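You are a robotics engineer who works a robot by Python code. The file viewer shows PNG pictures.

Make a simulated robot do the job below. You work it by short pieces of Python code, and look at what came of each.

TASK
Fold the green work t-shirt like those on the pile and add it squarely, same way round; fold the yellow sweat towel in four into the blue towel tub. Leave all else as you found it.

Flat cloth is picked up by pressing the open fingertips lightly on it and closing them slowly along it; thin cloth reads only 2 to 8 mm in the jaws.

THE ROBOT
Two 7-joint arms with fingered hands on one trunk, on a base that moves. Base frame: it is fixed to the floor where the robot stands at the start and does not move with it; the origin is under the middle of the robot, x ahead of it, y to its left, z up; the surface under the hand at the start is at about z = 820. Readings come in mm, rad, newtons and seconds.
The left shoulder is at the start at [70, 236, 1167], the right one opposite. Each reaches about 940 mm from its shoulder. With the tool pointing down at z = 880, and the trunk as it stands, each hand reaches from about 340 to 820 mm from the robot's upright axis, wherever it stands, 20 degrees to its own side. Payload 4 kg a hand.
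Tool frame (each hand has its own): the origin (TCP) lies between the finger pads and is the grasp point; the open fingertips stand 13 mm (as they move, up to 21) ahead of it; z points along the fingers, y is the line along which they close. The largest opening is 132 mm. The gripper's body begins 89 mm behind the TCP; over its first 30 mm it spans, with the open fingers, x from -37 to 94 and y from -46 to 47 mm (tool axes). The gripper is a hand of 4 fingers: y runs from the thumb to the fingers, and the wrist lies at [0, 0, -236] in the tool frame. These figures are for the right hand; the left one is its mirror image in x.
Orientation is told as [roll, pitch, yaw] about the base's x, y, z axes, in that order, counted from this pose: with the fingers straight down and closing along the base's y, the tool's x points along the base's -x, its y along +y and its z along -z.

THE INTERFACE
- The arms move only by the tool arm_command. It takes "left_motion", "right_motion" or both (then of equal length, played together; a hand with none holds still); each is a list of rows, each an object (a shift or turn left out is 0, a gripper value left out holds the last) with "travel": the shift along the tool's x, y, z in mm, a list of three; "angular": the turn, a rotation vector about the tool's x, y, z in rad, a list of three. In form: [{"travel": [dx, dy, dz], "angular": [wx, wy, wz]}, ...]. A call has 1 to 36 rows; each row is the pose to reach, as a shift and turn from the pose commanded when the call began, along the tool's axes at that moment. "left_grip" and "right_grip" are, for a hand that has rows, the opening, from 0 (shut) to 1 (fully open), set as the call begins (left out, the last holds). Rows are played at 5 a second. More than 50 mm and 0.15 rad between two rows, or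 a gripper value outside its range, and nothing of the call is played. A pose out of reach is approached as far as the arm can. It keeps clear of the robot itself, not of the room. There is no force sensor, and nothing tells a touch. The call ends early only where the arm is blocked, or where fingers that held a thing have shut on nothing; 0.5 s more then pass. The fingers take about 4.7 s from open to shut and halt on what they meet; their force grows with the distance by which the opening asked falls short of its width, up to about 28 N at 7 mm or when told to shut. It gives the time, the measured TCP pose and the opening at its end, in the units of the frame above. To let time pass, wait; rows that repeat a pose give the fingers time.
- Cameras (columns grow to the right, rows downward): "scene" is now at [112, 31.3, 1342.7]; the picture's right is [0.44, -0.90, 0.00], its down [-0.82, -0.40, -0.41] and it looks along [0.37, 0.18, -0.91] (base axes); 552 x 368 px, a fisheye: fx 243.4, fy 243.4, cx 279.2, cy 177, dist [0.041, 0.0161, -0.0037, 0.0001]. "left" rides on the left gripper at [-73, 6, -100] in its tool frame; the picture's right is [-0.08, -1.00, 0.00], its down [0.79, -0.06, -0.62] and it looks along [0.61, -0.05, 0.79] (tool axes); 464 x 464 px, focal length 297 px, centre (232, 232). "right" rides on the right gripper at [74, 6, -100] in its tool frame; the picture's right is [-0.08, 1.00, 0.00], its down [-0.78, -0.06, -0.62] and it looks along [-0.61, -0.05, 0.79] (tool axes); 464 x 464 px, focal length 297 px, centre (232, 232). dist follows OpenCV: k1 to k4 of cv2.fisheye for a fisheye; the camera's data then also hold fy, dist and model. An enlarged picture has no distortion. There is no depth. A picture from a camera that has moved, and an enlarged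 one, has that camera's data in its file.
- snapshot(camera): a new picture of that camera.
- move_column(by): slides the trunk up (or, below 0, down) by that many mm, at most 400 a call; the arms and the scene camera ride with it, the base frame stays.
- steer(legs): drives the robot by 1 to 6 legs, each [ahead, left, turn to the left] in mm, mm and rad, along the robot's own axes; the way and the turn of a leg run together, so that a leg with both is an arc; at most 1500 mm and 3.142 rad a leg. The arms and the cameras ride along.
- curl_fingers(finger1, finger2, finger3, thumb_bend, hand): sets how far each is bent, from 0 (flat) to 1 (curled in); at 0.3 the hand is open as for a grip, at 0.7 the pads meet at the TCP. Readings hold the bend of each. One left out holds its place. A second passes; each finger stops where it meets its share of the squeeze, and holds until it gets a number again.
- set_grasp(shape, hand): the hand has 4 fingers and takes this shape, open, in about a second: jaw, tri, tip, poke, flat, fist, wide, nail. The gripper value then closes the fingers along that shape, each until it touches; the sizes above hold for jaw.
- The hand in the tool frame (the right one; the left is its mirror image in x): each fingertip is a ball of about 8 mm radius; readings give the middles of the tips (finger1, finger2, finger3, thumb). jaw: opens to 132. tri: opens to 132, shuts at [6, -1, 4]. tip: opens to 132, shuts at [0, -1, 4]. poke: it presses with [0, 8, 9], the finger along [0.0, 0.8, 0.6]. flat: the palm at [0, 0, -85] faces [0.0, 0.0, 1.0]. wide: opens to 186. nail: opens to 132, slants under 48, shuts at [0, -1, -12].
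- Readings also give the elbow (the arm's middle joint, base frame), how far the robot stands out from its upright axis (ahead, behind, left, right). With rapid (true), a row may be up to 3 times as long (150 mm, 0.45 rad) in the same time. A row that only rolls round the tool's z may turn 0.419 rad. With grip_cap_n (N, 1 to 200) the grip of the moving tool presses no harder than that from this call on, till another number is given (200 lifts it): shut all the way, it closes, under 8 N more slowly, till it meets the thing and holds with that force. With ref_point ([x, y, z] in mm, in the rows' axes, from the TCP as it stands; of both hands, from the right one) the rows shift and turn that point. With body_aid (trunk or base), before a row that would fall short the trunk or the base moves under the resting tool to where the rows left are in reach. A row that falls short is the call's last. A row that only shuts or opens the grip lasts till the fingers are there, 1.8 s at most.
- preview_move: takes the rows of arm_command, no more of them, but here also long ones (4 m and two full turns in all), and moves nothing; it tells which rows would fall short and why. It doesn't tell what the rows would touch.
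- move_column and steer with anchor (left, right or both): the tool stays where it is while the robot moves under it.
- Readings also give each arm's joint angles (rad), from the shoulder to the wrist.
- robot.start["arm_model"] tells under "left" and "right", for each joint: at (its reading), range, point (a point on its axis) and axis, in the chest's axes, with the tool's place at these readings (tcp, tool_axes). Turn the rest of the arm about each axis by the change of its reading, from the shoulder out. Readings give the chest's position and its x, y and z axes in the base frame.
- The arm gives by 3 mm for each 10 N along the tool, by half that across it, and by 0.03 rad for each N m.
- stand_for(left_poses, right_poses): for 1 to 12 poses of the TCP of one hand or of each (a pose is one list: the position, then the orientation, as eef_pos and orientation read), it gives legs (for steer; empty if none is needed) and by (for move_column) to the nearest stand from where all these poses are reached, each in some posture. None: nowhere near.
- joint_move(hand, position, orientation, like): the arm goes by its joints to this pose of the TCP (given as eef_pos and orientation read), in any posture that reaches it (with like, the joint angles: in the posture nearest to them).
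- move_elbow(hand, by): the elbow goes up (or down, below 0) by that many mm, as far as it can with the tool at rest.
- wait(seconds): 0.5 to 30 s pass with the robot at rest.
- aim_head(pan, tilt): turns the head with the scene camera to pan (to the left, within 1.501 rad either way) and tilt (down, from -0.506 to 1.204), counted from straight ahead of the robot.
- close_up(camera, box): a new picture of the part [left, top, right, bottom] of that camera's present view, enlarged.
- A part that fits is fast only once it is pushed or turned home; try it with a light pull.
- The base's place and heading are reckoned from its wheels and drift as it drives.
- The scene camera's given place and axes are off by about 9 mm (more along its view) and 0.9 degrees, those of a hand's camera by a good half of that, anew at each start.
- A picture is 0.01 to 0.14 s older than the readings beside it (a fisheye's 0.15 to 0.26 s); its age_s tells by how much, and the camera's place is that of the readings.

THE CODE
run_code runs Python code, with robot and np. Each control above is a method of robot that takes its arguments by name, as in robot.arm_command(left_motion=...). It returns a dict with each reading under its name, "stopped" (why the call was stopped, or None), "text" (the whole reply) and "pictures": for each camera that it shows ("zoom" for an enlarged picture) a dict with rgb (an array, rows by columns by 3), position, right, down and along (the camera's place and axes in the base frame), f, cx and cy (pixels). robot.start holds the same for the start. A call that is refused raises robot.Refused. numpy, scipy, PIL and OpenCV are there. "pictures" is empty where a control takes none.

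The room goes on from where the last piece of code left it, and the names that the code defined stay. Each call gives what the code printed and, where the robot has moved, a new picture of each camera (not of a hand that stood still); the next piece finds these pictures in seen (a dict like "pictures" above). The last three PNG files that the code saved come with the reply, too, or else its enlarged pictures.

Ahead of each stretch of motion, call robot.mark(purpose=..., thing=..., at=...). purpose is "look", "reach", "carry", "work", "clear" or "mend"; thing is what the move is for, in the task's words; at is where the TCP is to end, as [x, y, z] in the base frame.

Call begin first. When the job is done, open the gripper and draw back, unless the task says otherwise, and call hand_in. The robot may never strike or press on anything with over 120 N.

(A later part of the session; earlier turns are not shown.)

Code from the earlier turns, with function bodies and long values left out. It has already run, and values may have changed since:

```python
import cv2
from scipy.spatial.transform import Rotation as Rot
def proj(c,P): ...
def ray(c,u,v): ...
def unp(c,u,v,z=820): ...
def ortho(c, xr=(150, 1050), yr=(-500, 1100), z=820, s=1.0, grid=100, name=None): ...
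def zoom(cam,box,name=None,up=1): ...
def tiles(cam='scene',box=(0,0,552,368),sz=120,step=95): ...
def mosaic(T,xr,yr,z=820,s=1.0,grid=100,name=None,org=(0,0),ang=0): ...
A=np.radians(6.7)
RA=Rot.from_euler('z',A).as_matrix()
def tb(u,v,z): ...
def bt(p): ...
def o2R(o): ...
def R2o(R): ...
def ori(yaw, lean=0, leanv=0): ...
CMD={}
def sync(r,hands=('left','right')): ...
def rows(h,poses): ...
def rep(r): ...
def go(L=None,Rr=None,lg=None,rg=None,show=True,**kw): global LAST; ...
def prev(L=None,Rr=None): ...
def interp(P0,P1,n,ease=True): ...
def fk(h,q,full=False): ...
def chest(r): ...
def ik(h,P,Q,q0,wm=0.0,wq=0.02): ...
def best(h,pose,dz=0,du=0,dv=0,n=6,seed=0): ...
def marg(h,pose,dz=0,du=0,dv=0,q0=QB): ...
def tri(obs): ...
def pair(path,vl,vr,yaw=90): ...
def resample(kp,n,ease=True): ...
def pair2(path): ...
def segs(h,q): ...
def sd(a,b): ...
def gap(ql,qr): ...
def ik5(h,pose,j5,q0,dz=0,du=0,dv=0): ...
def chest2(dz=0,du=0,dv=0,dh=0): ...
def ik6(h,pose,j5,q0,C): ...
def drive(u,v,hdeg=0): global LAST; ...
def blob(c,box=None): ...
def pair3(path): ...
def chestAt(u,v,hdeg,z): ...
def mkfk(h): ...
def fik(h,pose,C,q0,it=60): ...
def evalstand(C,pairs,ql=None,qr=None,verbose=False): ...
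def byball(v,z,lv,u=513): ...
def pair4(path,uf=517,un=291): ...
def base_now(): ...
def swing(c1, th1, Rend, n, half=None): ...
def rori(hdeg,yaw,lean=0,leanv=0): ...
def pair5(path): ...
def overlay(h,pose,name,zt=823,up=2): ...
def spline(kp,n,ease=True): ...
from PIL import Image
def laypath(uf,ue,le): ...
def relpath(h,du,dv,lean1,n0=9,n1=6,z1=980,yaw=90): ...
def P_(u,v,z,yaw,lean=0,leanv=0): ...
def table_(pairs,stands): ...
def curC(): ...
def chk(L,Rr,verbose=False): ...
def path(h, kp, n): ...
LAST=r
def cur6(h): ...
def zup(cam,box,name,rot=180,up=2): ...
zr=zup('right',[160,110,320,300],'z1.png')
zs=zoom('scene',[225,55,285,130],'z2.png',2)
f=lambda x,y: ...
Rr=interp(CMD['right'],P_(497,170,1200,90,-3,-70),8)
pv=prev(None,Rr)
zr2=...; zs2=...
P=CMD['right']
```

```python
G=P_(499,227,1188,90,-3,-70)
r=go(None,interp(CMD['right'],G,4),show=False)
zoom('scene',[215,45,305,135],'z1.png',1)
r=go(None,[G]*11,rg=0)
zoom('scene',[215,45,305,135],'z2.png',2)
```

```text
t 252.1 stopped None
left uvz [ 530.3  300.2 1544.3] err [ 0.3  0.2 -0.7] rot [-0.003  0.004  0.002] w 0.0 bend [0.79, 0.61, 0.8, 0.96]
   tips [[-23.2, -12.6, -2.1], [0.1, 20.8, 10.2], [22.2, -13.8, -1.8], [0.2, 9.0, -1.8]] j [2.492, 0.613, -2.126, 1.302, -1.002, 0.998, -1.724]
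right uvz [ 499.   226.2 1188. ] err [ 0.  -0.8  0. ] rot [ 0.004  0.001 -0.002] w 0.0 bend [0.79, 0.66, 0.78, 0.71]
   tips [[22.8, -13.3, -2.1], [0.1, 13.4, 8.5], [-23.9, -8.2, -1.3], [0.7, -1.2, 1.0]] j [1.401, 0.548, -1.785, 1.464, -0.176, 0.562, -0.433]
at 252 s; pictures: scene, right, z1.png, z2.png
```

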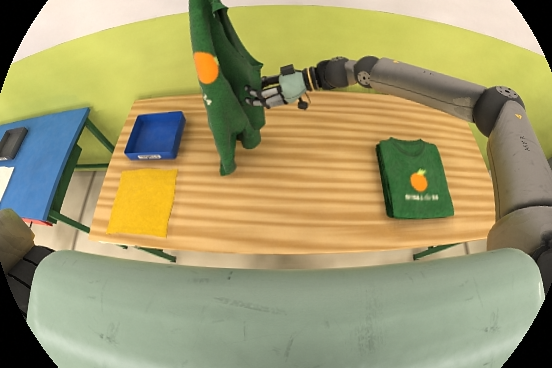

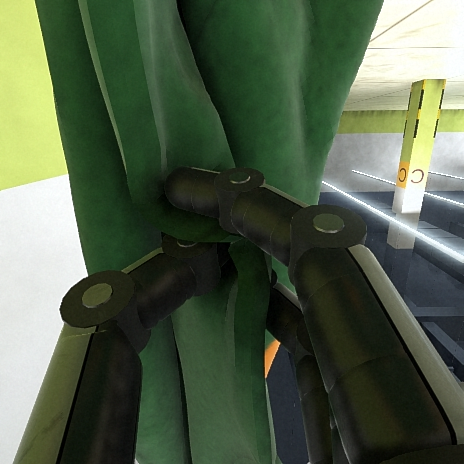

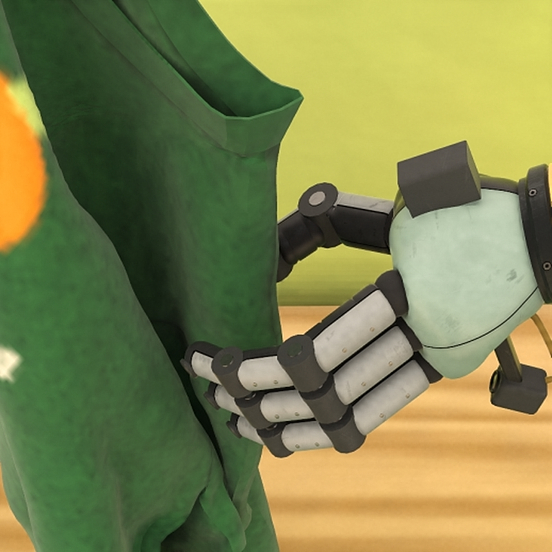

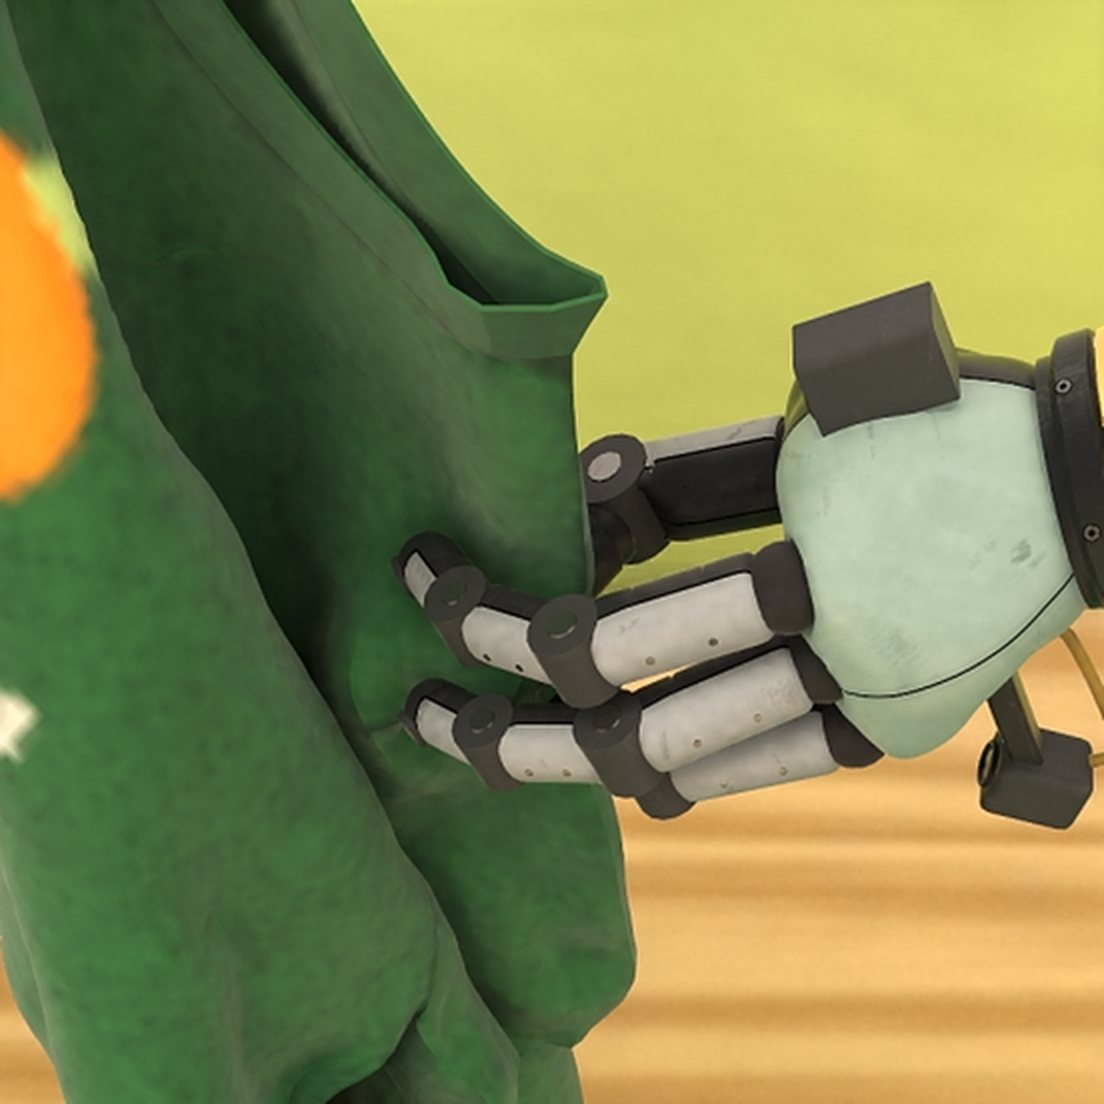

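```python
n=20
Lend=P_(600,328,1490,90,-42);L=interp(CMD['left'],Lend,n)
Rt=interp(CMD['right'],P_(600,-27,1498,90,-42),n)
d0=bt(CMD['right'][0]-CMD['left'][0]);d1=np.array([0,-355,8.]);Rr=[]
from scipy.spatial.transform import Slerp
ax=np.cross(d0,d1);ang=np.arccos(d0@d1/np.linalg.norm(d0)/np.linalg.norm(d1));ax/=np.linalg.norm(ax)
for i in range(n):
    t=(i+1)/n;t=0.5*t+0.5*(3*t*t-2*t**3)
    d=Rot.from_rotvec(ax*ang*t).apply(d0);d*=(np.linalg.norm(d0)*(1-t)+355*t-25*np.sin(np.pi*t))/np.linalg.norm(d)
    Rr.append((L[i][0]+RA@d,Rt[i][1]))
print(chk(L,Rr));pv=prev(L,Rr)
if 'every row' in pv['text']:
    robot.mark(purpose='mend',thing='green work t-shirt',at=[float(x) for x in Lend[0]])
    r=go(L,Rr)
    zoom('scene',[150,0,400,200],'z.png',2)
```

```text
(np.float64(1.1588833723850037e-12), np.float64(0.38420887827398165), 342)
every row is in reach
left fingertips at the last pose, as now bent (base frame): [[564.0, 419.0, 1500.0], [549.0, 394.0, 1468.0], [570.0, 373.0, 1500.0], [550.0, 394.0, 1485.0]]
right fingertips at the last pose, as now bent (base frame): [[610.0, 19.0, 1508.0], [595.0, 40.0, 1482.0], [602.0, 64.0, 1504.0], [601.0, 41.0, 1498.0]]
t 256.5 stopped None
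left uvz [ 600.3  327.7 1489.9] err [ 0.3 -0.3 -0.1] rot [ 0.003 -0.003  0.   ] w 0.0 bend [0.79, 0.61, 0.8, 0.96]
   tips [[-23.2, -12.6, -2.1], [0.1, 20.8, 10.2], [22.2, -13.8, -1.8], [0.2, 9.0, -1.8]] j [2.428, 0.531, -2.018, 1.585, -1.196, 0.086, -0.508]
right uvz [ 600.3  -29.  1498.3] err [ 0.3 -2.1  0.3] rot [ 0.007 -0.002 -0.002] w 0.0 bend [0.79, 0.65, 0.77, 0.73]
   tips [[22.8, -13.3, -2.1], [-0.1, 15.0, 9.1], [-22.8, -7.1, -0.6], [-0.4, 1.6, -1.2]] j [2.423, 0.478, -2.014, 1.531, -1.168, 0.126, -0.527]
at 257 s; pictures: scene, right, left, z.png
```

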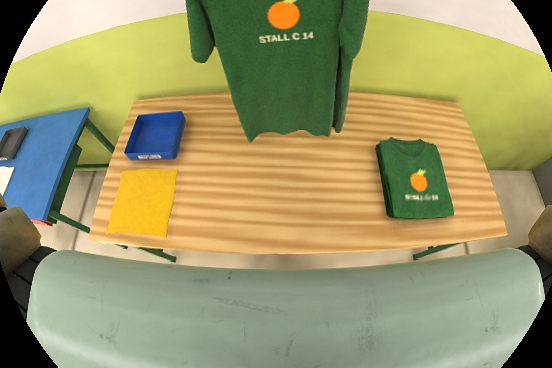

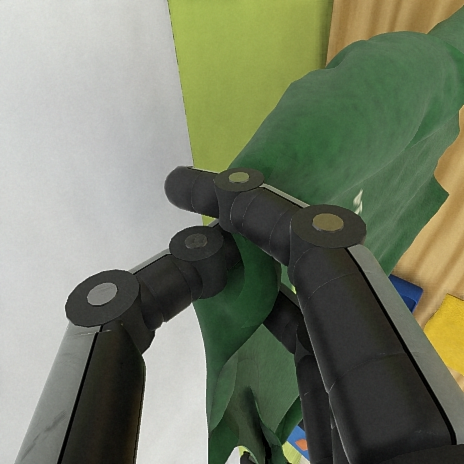

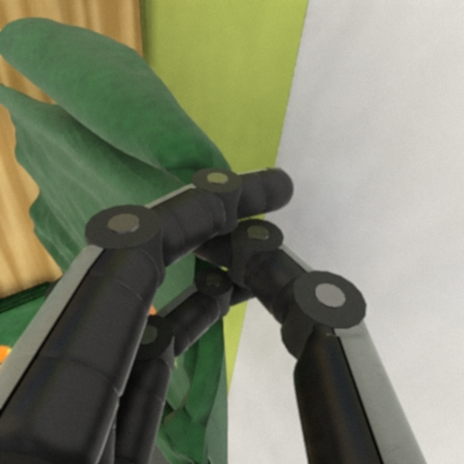

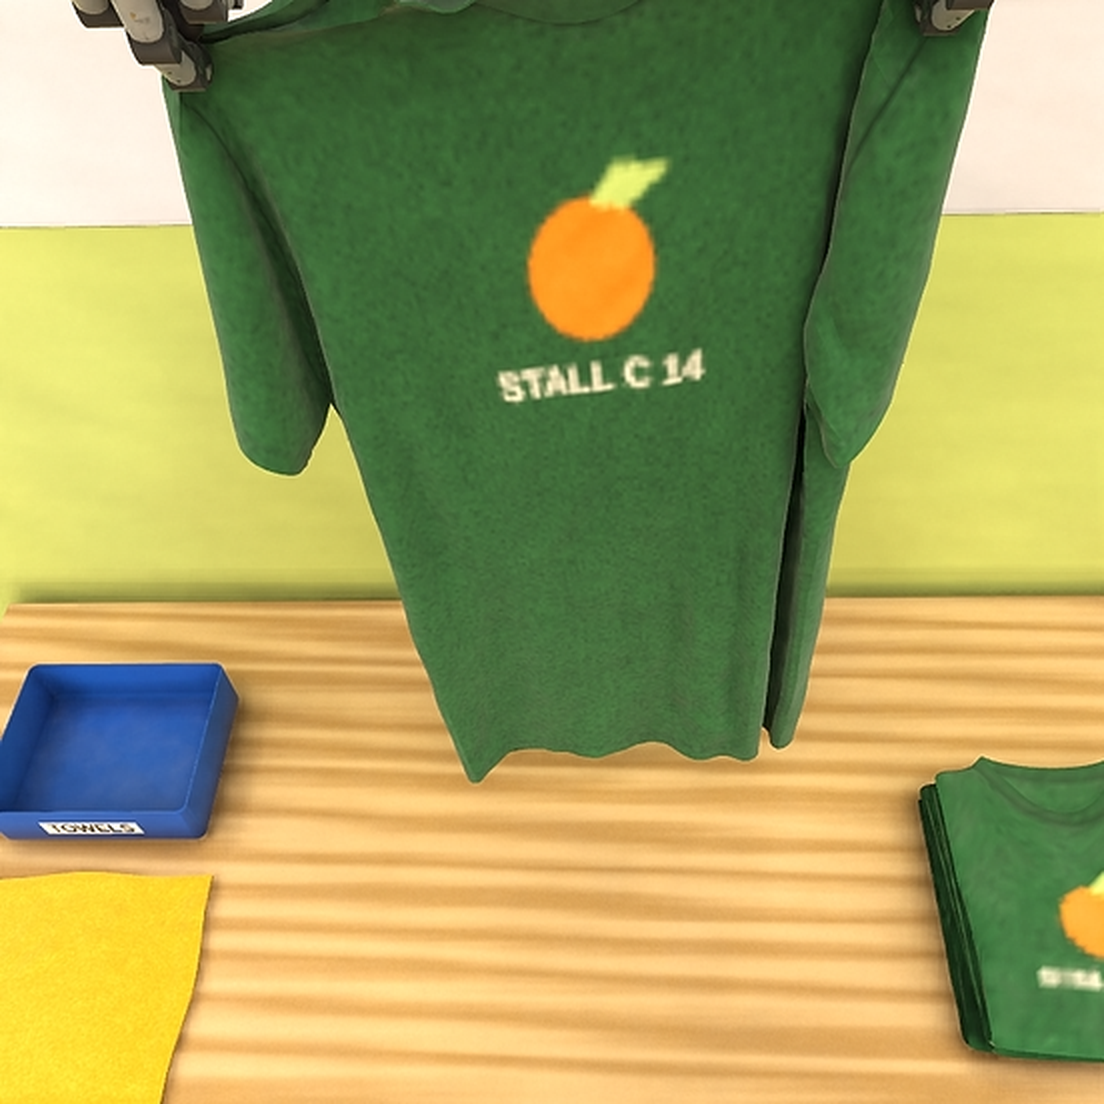

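```python
zl=zoom('left',[0,0,260,330],'z1.png',2);zr=zoom('right',[220,0,464,330],'z2.png',2);zs=zoom('scene',[215,60,365,160],'z3.png',2)
```

```text
at 259 s; pictures: z1.png, z2.png, z3.png
```

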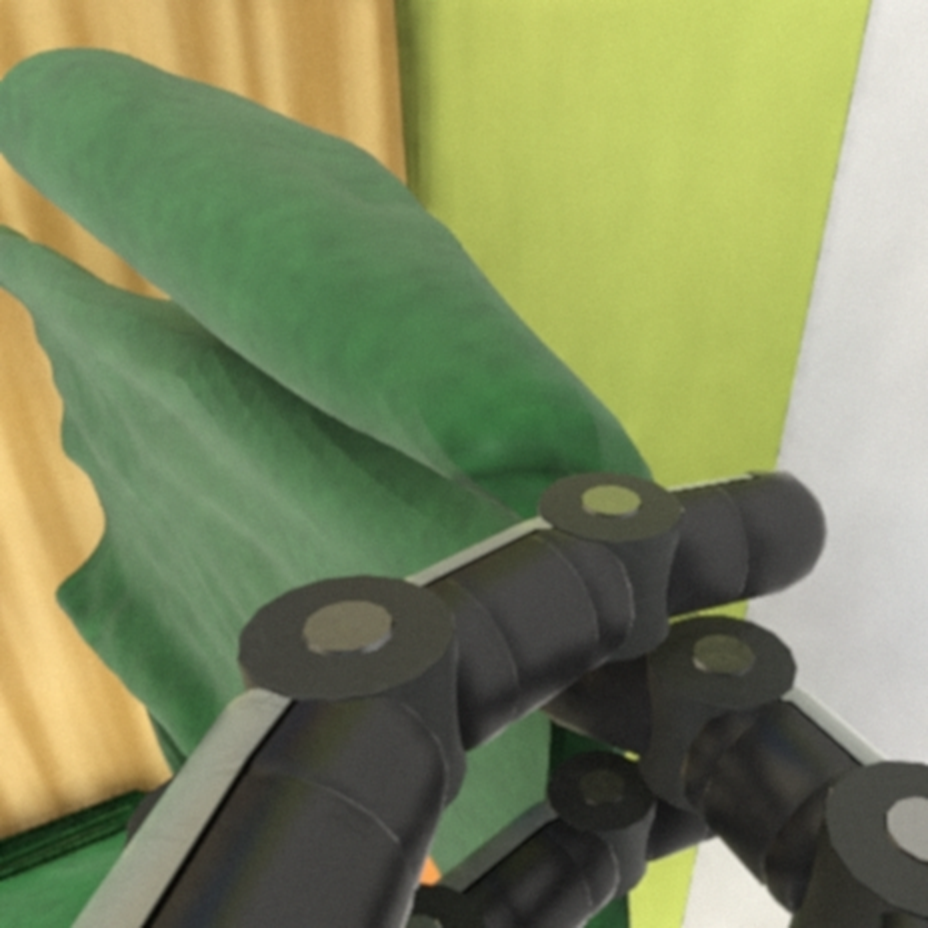

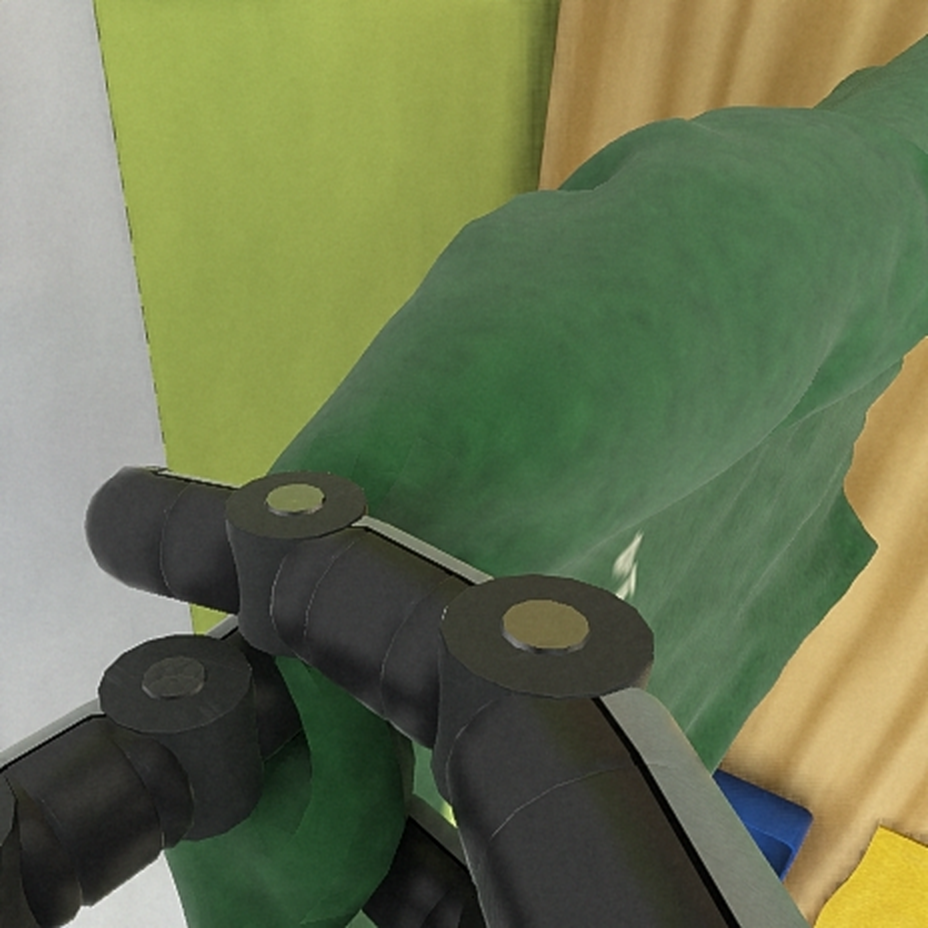

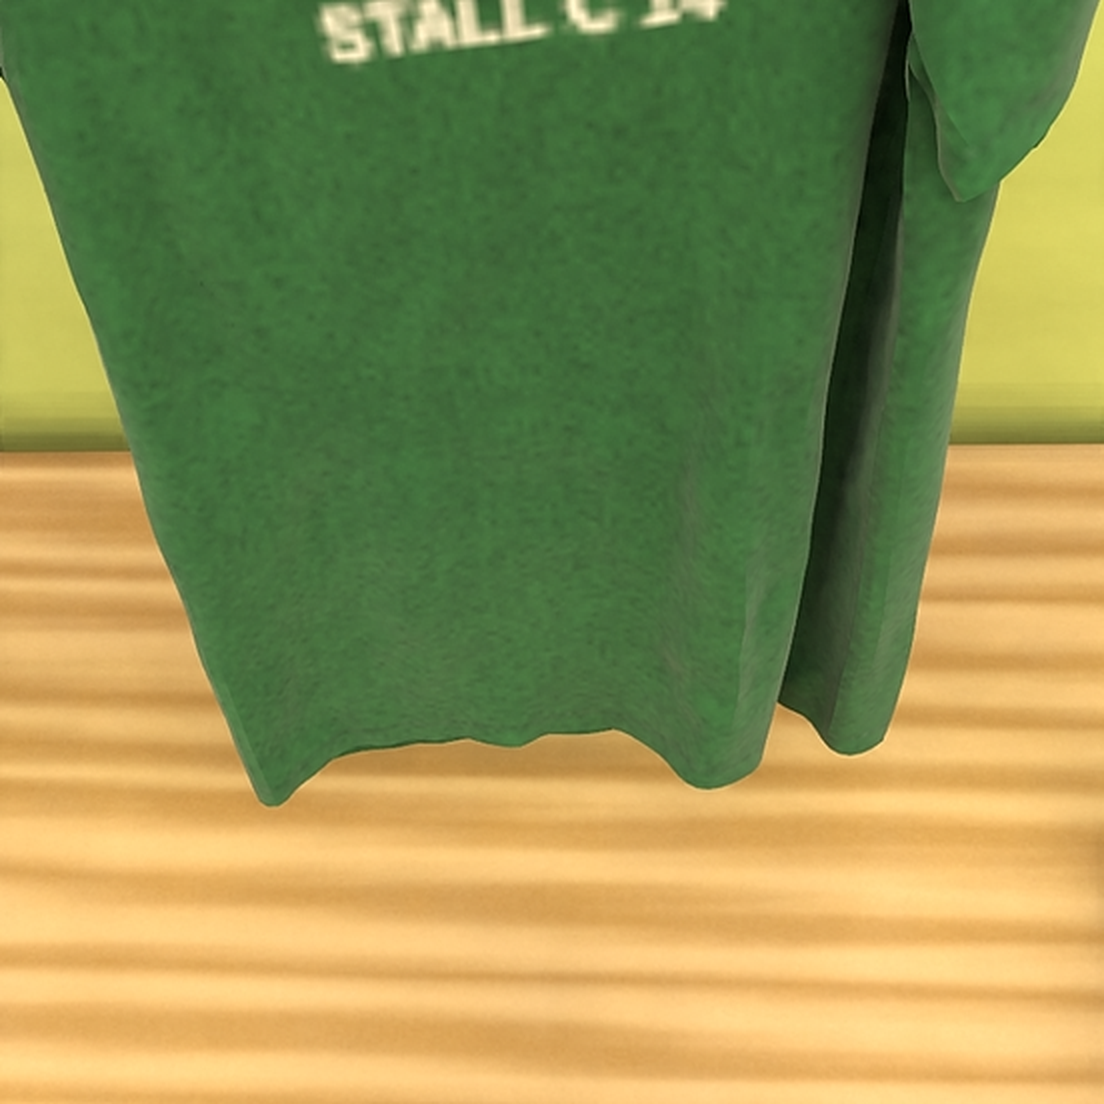

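```python
def unpu(c,x,y,u):
    d=RA.T@ray(c,x,y);p=bt(c['position']);return p+d*(u-p[0])/d[0]
def vmap(T,vr,zr,u,s=1.2,name='m.png'):
    vs=np.arange(vr[1],vr[0],-1/s);zs=np.arange(zr[1],zr[0],-1/s);Z,V=np.meshgrid(zs,vs,indexing='ij')
    P=np.stack([np.full_like(V,u),V,Z],-1)@RA.T
    acc=np.zeros(V.shape+(3,),np.float32);W=np.zeros(V.shape,np.float32)
    for c in T:
        uv=np.nan_to_num(proj(c,P),nan=-10).astype(np.float32);h,w=c['rgb'].shape[:2]
        wt=np.clip(np.minimum(np.minimum(uv[...,0],w-1-uv[...,0]),np.minimum(uv[...,1],h-1-uv[...,1])),0,None)**3
        acc+=cv2.remap(np.ascontiguousarray(c['rgb']),uv[...,0]-.5,uv[...,1]-.5,cv2.INTER_LINEAR)*wt[...,None];W+=wt
    im=(acc/np.maximum(W,1e-6)[...,None]).astype(np.uint8);im0=im.copy()
    gz=range(int(np.ceil(zr[0]/50))*50,zr[1],50);gv=range(int(np.ceil(vr[0]/50))*50,vr[1],50)
    for z in gz: q=int((zr[1]-z)*s);cv2.line(im,(0,q),(im.shape[1],q),(255,255,255),1)
    for v in gv: q=int((vr[1]-v)*s);cv2.line(im,(q,0),(q,im.shape[0]),(255,255,255),1)
    im=cv2.addWeighted(im,0.3,im0,0.7,0)
    for z in gz: cv2.putText(im,str(z),(2,int((zr[1]-z)*s)-2),0,0.45,(255,0,0),1)
    for v in gv: cv2.putText(im,str(v),(int((vr[1]-v)*s)+2,14),0,0.45,(255,0,0),1)
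    Image.fromarray(im).save(name)
T=tiles(box=(165,0,400,170));vmap(T,(-200,500),(800,1560),592)
```

```text
at 259 s; pictures: m.png
```

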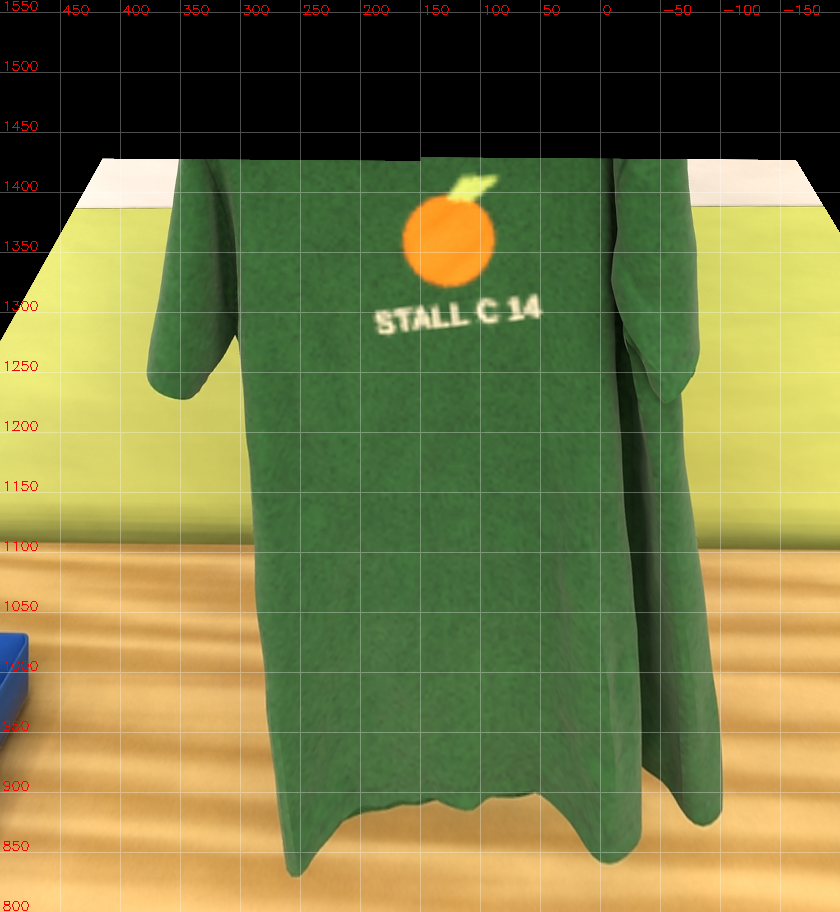

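```python
def pairpath(kp,n,dv=355,dz=-26):
    # kp rows: u, v_left, z_left, lean
    kl=np.array([cur6('left')]+[[k[0],k[1],k[2],90,k[3],0] for k in kp],float)
    kr=np.array([cur6('right')]+[[k[0],k[1]-dv,k[2]+(k[4] if len(k)>4 else dz),90,k[3],0] for k in kp],float)
    fl=np.vstack([kl[0],spline(kl,300,ease=False)]);fr=np.vstack([kr[0],spline(kr,300,ease=False)])
    s=np.r_[0,np.cumsum(np.linalg.norm(np.diff(fl[:,:3],axis=0),axis=1)+2*np.linalg.norm(np.diff(fl[:,3:],axis=0),axis=1))]
    t=np.arange(1,n+1)/n;t=0.5*t+0.5*(3*t*t-2*t**3)
    g=lambda f:[P_(*p) for p in np.stack([np.interp(t*s[-1],s,f[:,i]) for i in range(6)],1)]
    return g(fl),g(fr)
L,Rr=pairpath([(660,330,1500,-44),(700,330,1478,-45),(650,330,1410,-40),(500,330,1275,-28),(340,330,1140,-12)],26)
print(chk(L,Rr));pv=prev(L,Rr)
if 'every row' in pv['text']:
    r=go(L,Rr)
    zoom('scene',[170,60,400,270],'z.png',2)
```

```text
(np.float64(1.0572806571011988e-12), np.float64(0.196867708321669), 342)
every row is in reach
left fingertips at the last pose, as now bent (base frame): [[309.0, 391.0, 1144.0], [281.0, 365.0, 1125.0], [315.0, 346.0, 1144.0], [290.0, 366.0, 1140.0]]
right fingertips at the last pose, as now bent (base frame): [[356.0, -8.0, 1118.0], [328.0, 12.0, 1101.0], [345.0, 38.0, 1115.0], [339.0, 14.0, 1114.0]]
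t 264.7 stopped None
left uvz [ 339.2  329.9 1139.6] err [-0.8 -0.1 -0.4] rot [0.002 0.001 0.   ] w 0.0 bend [0.79, 0.61, 0.8, 0.96]
   tips [[-23.2, -12.6, -2.1], [0.1, 20.8, 10.2], [22.2, -13.8, -1.8], [-0.1, 10.2, -1.7]] j [2.046, 0.689, -2.18, 2.327, -1.115, -0.14, -0.009]
right uvz [ 340.2  -26.1 1113.6] err [ 0.2 -1.1 -0.4] rot [ 0.004 -0.006 -0.001] w 0.0 bend [0.79, 0.64, 0.77, 0.73]
   tips [[22.8, -13.3, -2.1], [-0.1, 15.0, 9.1], [-23.2, -7.6, -0.2], [-0.4, 3.1, -1.0]] j [1.976, 0.62, -2.196, 2.269, -1.061, -0.199, -0.044]
at 265 s; pictures: scene, right, left, z.png
```

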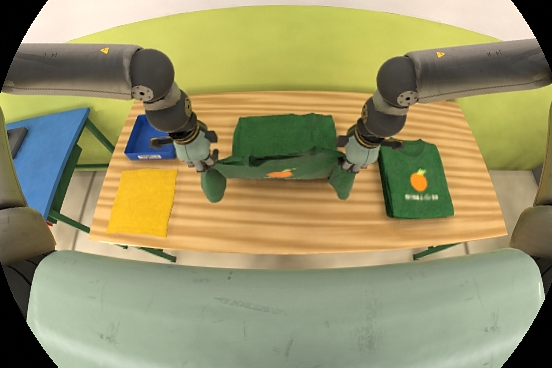

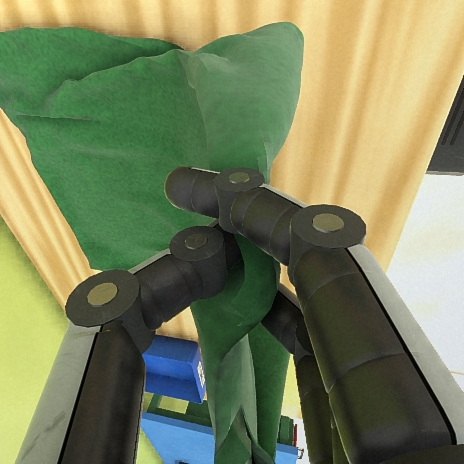

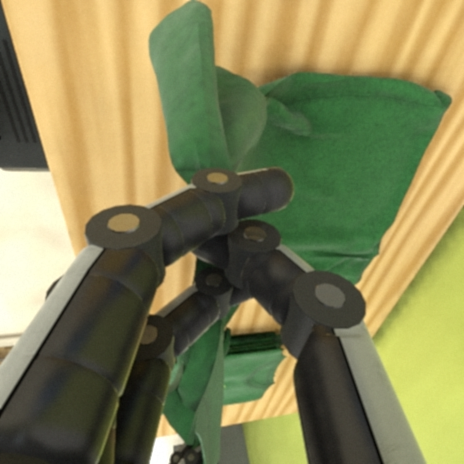

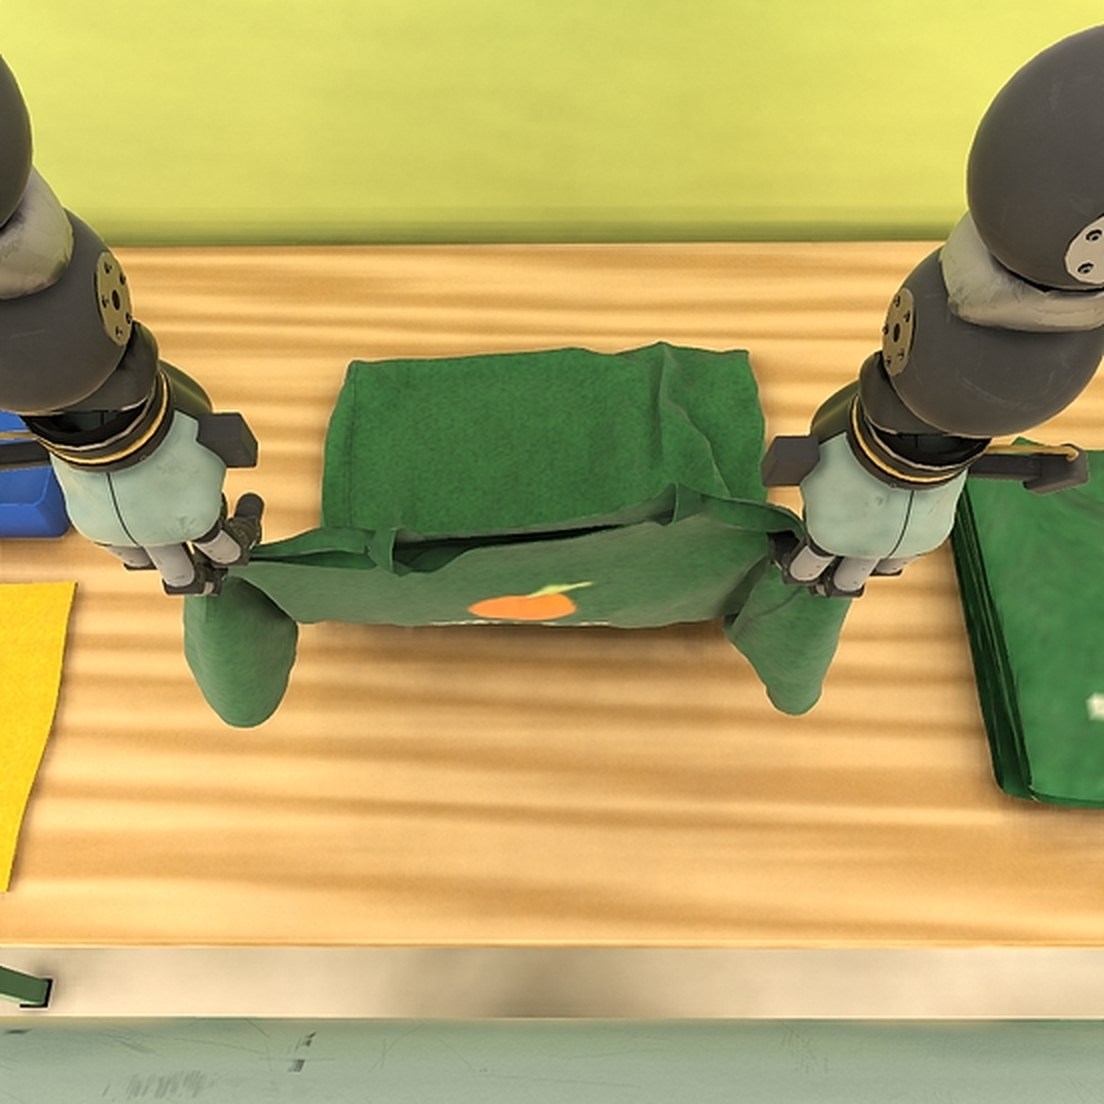

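```python
T=tiles(box=(200,90,370,210))
mosaic(T,(300,850),(-200,500),z=824,s=1.4,grid=50,ang=A,name='m.png')
a=robot.snapshot(camera='left')['pictures']['left'];b=robot.snapshot(camera='right')['pictures']['right']
zoom('left',[200,30,464,294],'z1.png',2);zoom('right',[0,0,264,264],'z2.png',2);
```

```text
at 266 s; pictures: m.png, z1.png, z2.png
```

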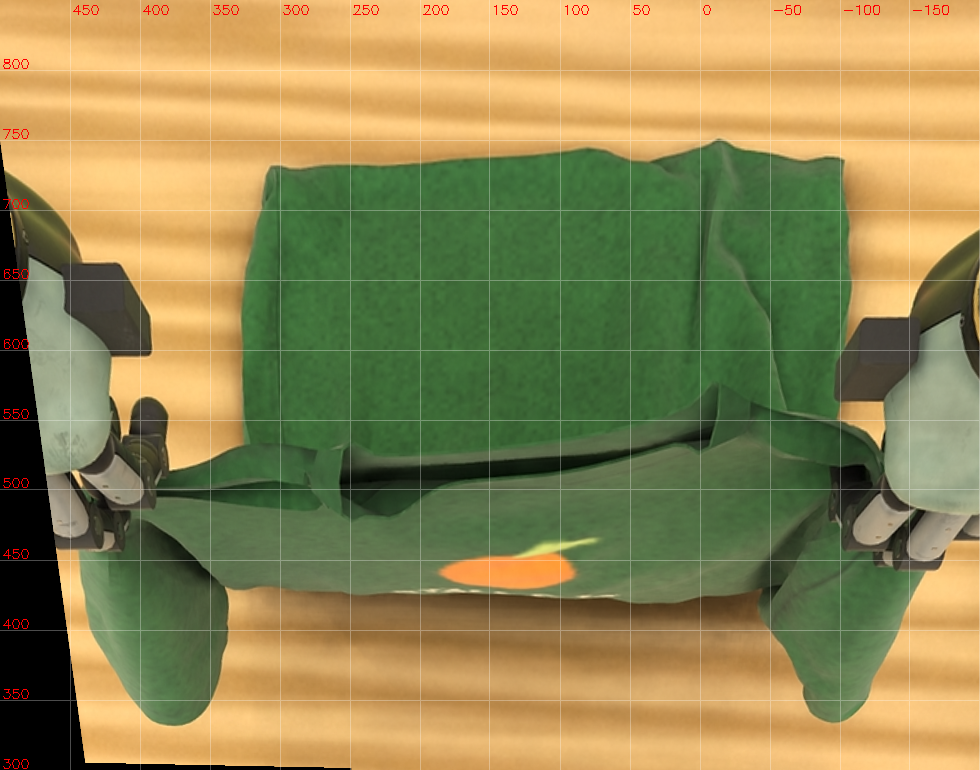

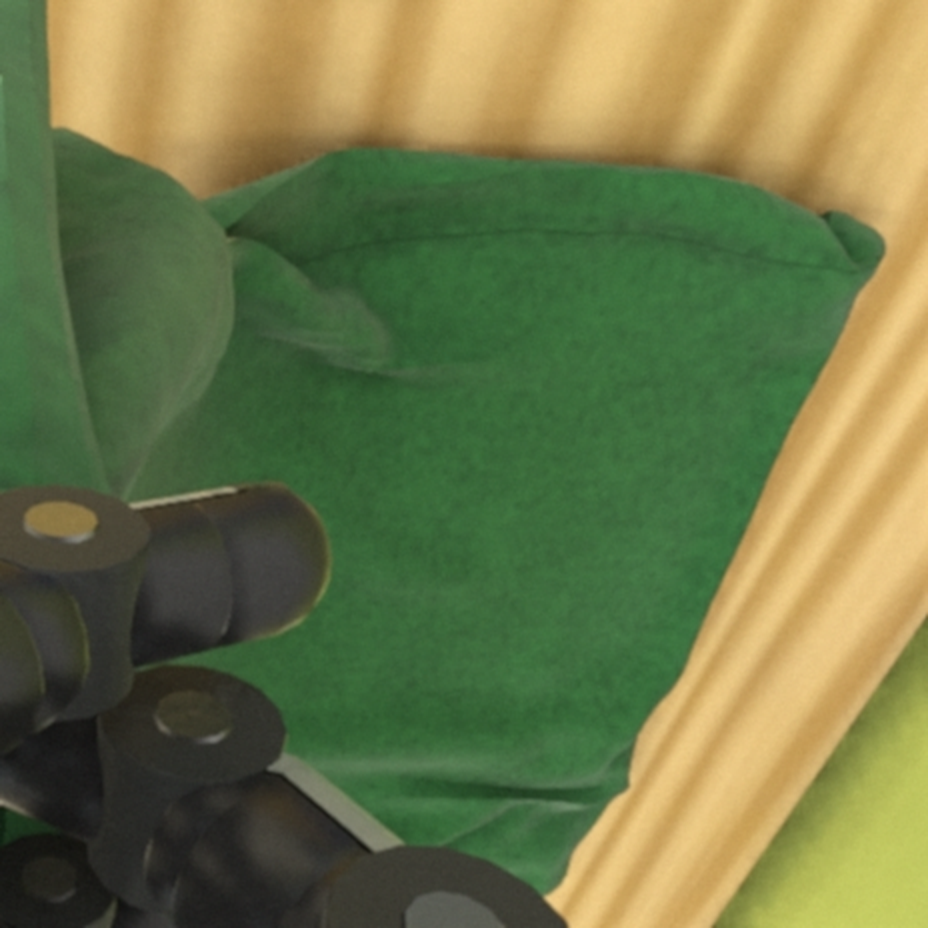

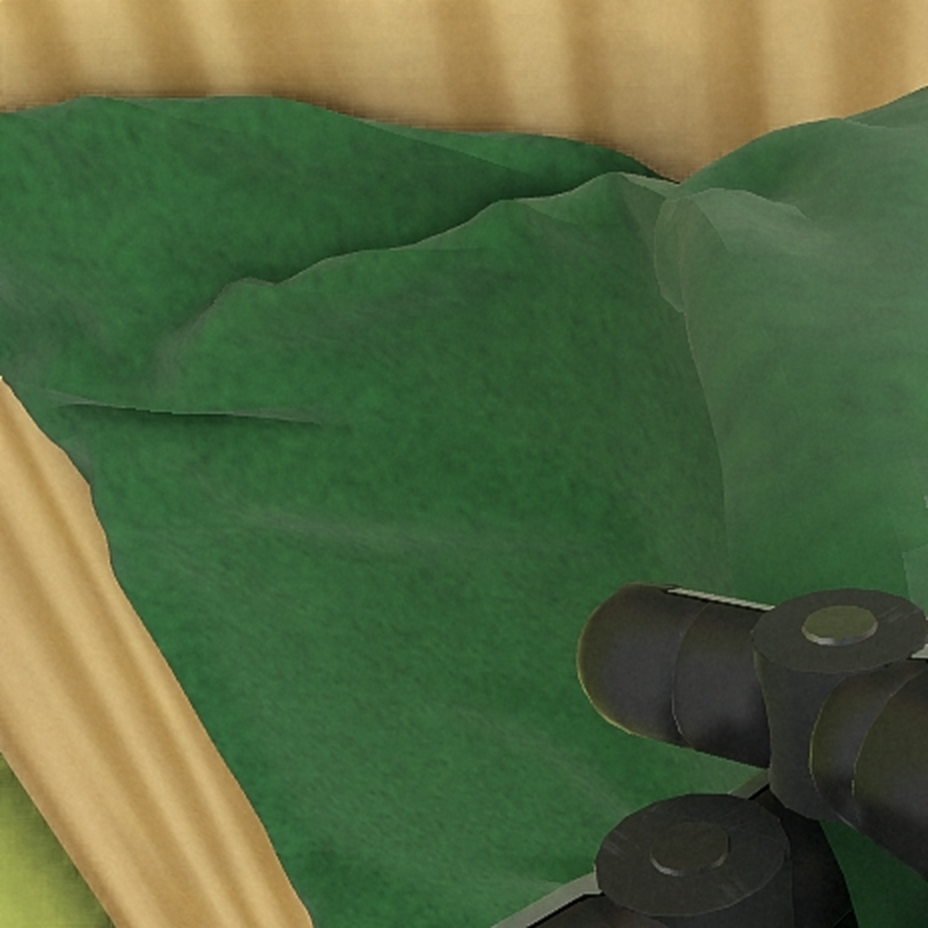

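```python
L,Rr=pairpath([(500,330,1300,-28),(690,330,1440,-46),(762,330,1482,-52)],16)
print(chk(L,Rr));pv=prev(L,Rr)
S=dict(CMD);CMD['left']=L[-1];CMD['right']=Rr[-1]
L2,R2=pairpath([(712,330,1410,-48),(562,330,1275,-38),(402,330,1140,-30),(300,330,1005,-34,-20),(214,330,864,-42,0)],27)
CMD.update(S)
print(evalstand(curC(),list(zip(L2,R2)),np.array(LAST['left_joint angles']),np.array(LAST['right_joint angles'])))
pv2=prev([L[-1]]+L2,[Rr[-1]]+R2)
```

```text
(np.float64(8.870113206700084e-13), np.float64(0.21296443085081984), 352)
every row is in reach
left fingertips at the last pose, as now bent (base frame): [[722.0, 439.0, 1493.0], [714.0, 415.0, 1459.0], [728.0, 394.0, 1494.0], [711.0, 415.0, 1475.0]]
right fingertips at the last pose, as now bent (base frame): [[769.0, 39.0, 1467.0], [758.0, 61.0, 1438.0], [761.0, 85.0, 1463.0], [757.0, 61.0, 1454.0]]
(np.float64(29.20883810229629), np.float64(0.0), 297)
right hand would fall short: row 24, 25, 26, 27 (row 24: joint 3 at its end (1 is at the shoulder); short by 17.0 mm and 0.017 rad; another posture of the arm reaches the last pose; with body_aid the robot looks for a place from which the rows are in reach)
left fingertips at the last pose, as now bent (base frame): [[180.0, 377.0, 874.0], [165.0, 352.0, 842.0], [186.0, 331.0, 874.0], [165.0, 352.0, 858.0]]
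right fingertips at the last pose, as now bent (base frame): [[227.0, -22.0, 873.0], [211.0, 0.0, 847.0], [218.0, 24.0, 870.0], [213.0, 0.0, 862.0]]
at 266 s; pictures: scene
```

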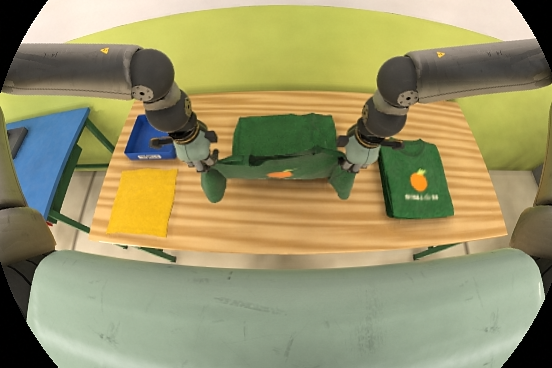

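```python
for le in(-30,-24,-18):
    S=dict(CMD);CMD['left']=L[-1];CMD['right']=Rr[-1]
    L2,R2=pairpath([(712,330,1410,-48),(562,330,1275,-36),(402,330,1140,-22),(300,330,1005,le+3,-20),(214,330,860,le,0)],27)
    CMD.update(S)
    print(le,evalstand(curC(),list(zip(L2,R2)),np.array(LAST['left_joint angles']),np.array(LAST['right_joint angles'])))
    pv2=prev([L[-1]]+L2,[Rr[-1]]+R2)
    if 'every row' in pv2['text']: break
```

```text
-30 (np.float64(6.455091679014589e-10), np.float64(0.1723990488638436), 355)
every row is in reach
left fingertips at the last pose, as now bent (base frame): [[182.0, 377.0, 868.0], [161.0, 351.0, 840.0], [188.0, 331.0, 868.0], [165.0, 352.0, 856.0]]
right fingertips at the last pose, as now bent (base frame): [[228.0, -22.0, 867.0], [207.0, -1.0, 844.0], [219.0, 24.0, 864.0], [213.0, 0.0, 859.0]]
at 266 s; pictures: scene
```

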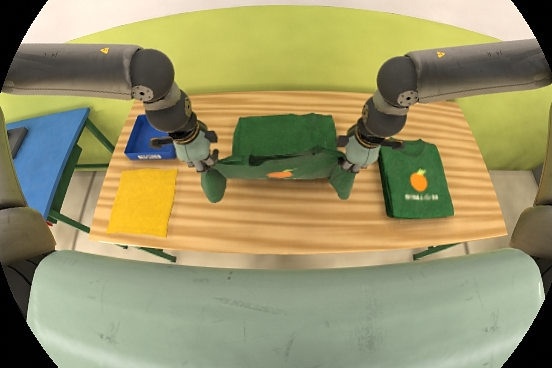

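```python
def pairpath(kp,n,dv=355):
    # kp rows: u, v_left, z_left, lean, dz_right, du_right
    kl=np.array([cur6('left')]+[[k[0],k[1],k[2],90,k[3],0] for k in kp],float)
    kr=np.array([cur6('right')]+[[k[0]+k[5],k[1]-dv,k[2]+k[4],90,k[3],0] for k in kp],float)
    return twopath(kl,kr,n)
def twopath(kl,kr,n):
    kl=np.array(kl,float);kr=np.array(kr,float)
    fl=np.vstack([kl[0],spline(kl,300,ease=False)]);fr=np.vstack([kr[0],spline(kr,300,ease=False)])
    d=lambda f:np.linalg.norm(np.diff(f[:,:3],axis=0),axis=1)+2*np.linalg.norm(np.diff(f[:,3:],axis=0),axis=1)
    s=np.r_[0,np.cumsum(np.maximum(d(fl),d(fr))+1e-6)]
    t=np.arange(1,n+1)/n;t=0.5*t+0.5*(3*t*t-2*t**3)
    g=lambda f:[P_(*p) for p in np.stack([np.interp(t*s[-1],s,f[:,i]) for i in range(6)],1)]
    return g(fl),g(fr)
robot.mark(purpose='mend',thing='green work t-shirt',at=[float(x) for x in tb(200,330,860)])
r=go(L,Rr,show=False)
L2,R2=pairpath([(712,330,1410,-48,-26,0),(560,330,1275,-36,-25,4),(398,330,1140,-22,-23,9),(290,330,1005,-25,-17,18),(202,330,860,-27,0,24)],27)
pv2=prev(L2,R2)
if 'every row' in pv2['text']:
    r=go(L2,R2)
    T=tiles(box=(160,90,400,280))
    mosaic(T,(100,900),(-300,600),z=824,s=1.2,grid=50,ang=A,name='m.png')
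```

```text
every row is in reach
left fingertips at the last pose, as now bent (base frame): [[170.0, 375.0, 867.0], [148.0, 350.0, 841.0], [176.0, 330.0, 868.0], [151.0, 350.0, 857.0]]
right fingertips at the last pose, as now bent (base frame): [[241.0, -20.0, 867.0], [218.0, 1.0, 844.0], [232.0, 25.0, 863.0], [225.0, 1.0, 859.0]]
t 276.4 stopped None
left uvz [202.  330.2 859. ] err [ 0.   0.2 -1. ] rot [ 0.007  0.002 -0.004] w 0.0 bend [0.79, 0.61, 0.8, 0.98]
   tips [[-23.2, -12.6, -2.1], [0.1, 20.8, 10.2], [22.2, -13.8, -1.8], [0.0, 12.6, -3.3]] j [1.105, 0.623, -2.557, 2.087, 0.175, -1.239, -0.976]
right uvz [225.6 -24.7 859.2] err [-0.4  0.3 -0.8] rot [ 0.003  0.001 -0.004] w 0.0 bend [0.79, 0.64, 0.77, 0.73]
   tips [[22.8, -13.3, -2.1], [-0.1, 15.0, 9.1], [-23.0, -7.8, -0.9], [-0.4, 3.1, -1.0]] j [1.098, 0.649, -2.414, 2.049, -0.044, -1.169, -0.906]
at 277 s; pictures: scene, right, left, m.png
```

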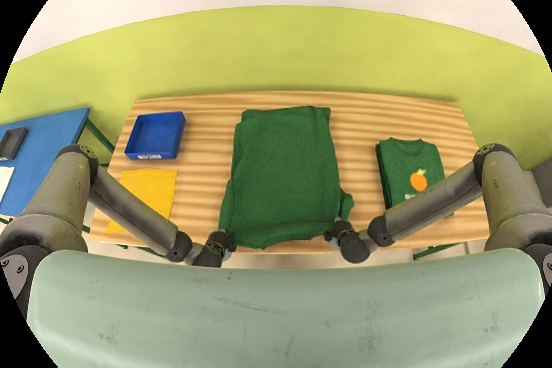

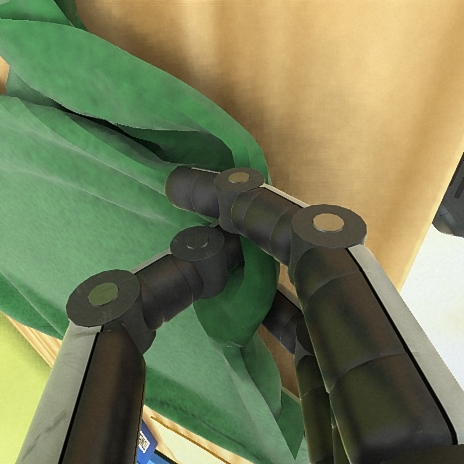

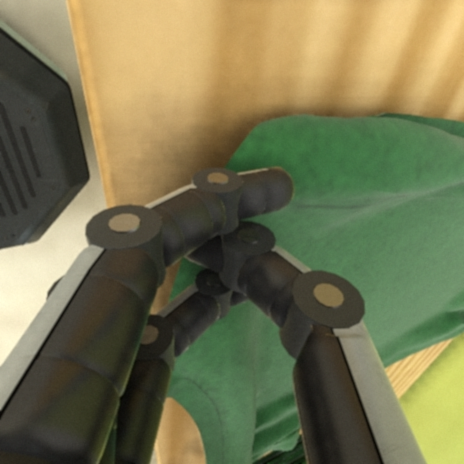

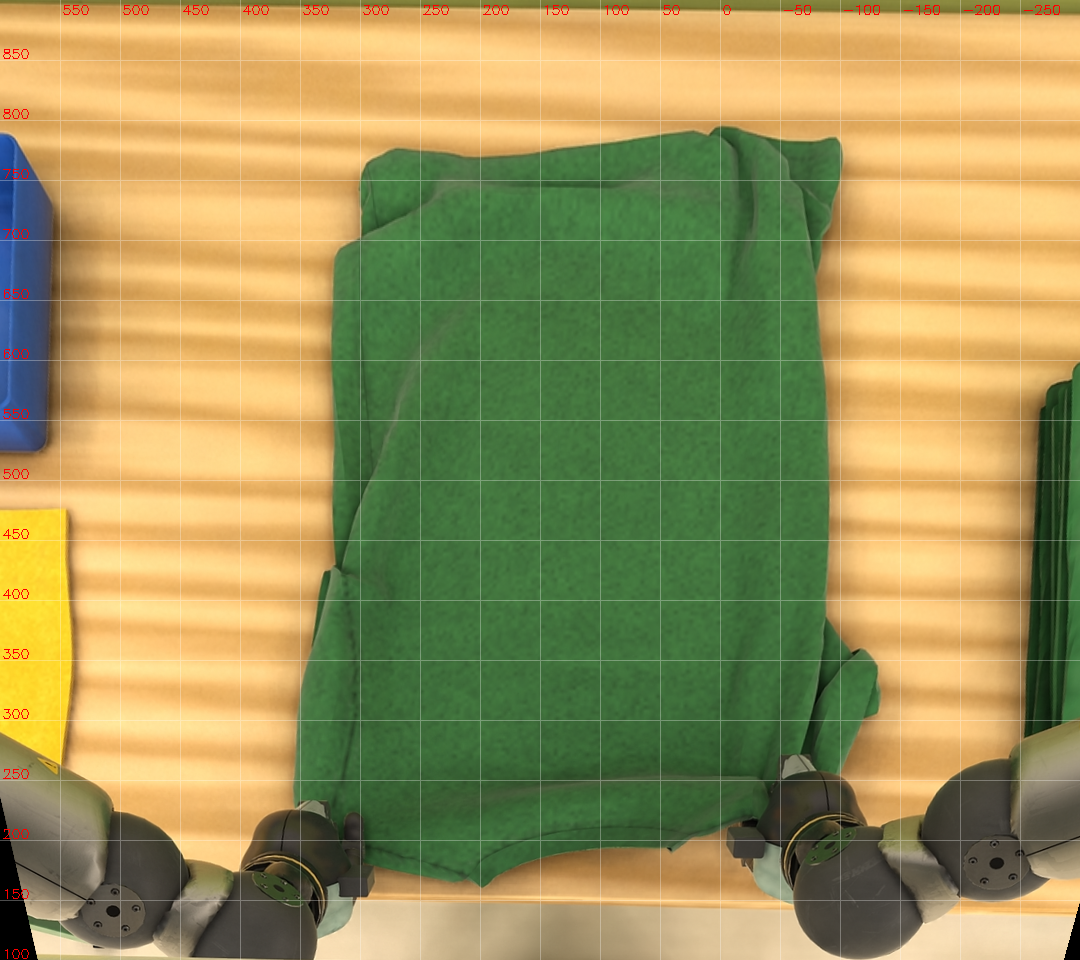

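```python
pl,pr=cur6('left'),cur6('right')
def rel(p,n=7): return [P_(p[0]-22*(i/n)**2,p[1],p[2]+6*(i/n),90,p[4]) for i in range(1,n+1)]
L=rel(pl);Rr=rel(pr)
L2,R2=twopath([[pl[0]-22,pl[1],pl[2]+6,90,pl[4],0],[pl[0]-25,pl[1]+15,915,85,-18,0],[300,375,965,10,0,0]],[[pr[0]-22,pr[1],pr[2]+6,90,pr[4],0],[pr[0]-30,pr[1]-15,915,95,-18,0],[320,-115,965,170,0,0]],14)
L+=L2;Rr+=R2
print(chk(L,Rr));pv=prev(L,Rr)
if 'every row' in pv['text']:
    robot.mark(purpose='mend',thing='green work t-shirt',at=[float(x) for x in L[-1][0]])
    r=go(L,Rr,lg=0.42,rg=0.42)
    T=tiles(box=(160,90,400,280))
    mosaic(T,(100,900),(-300,600),z=824,s=1.2,grid=50,ang=A,name='m.png')
```

```text
(np.float64(9.48949568328221e-10), np.float64(0.22586113906577232), 356)
every row is in reach
left fingertips at the last pose, as now bent (base frame): [[280.0, 401.0, 967.0], [248.0, 427.0, 955.0], [236.0, 387.0, 967.0], [251.0, 418.0, 969.0]]
right fingertips at the last pose, as now bent (base frame): [[355.0, -66.0, 966.0], [330.0, -92.0, 955.0], [309.0, -68.0, 965.0], [331.0, -80.0, 965.0]]
t 281.9 stopped None
left uvz [300.6 374.4 963.4] err [ 0.6 -0.6 -1.6] rot [ 0.     0.    -0.003] w 55.6 bend [0.53, 0.53, 0.53, 0.53]
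   tips [[-22.9, 36.0, 5.4], [-0.3, 35.6, 5.0], [23.0, 34.9, 5.1], [0.7, -37.6, 2.2]] j [1.194, 0.88, -1.71, 2.0, -1.267, -0.396, -1.874]
right uvz [ 320.3 -115.6  963.2] err [ 0.3 -0.6 -1.8] rot [0.    0.002 0.   ] w 55.8 bend [0.53, 0.53, 0.53, 0.53]
   tips [[22.6, 35.9, 5.1], [-0.1, 36.4, 4.7], [-23.5, 35.8, 4.7], [0.1, -36.9, 3.0]] j [1.3, 0.895, -1.819, 1.909, -1.185, -0.309, -2.011]
at 282 s; pictures: scene, right, left, m.png
```

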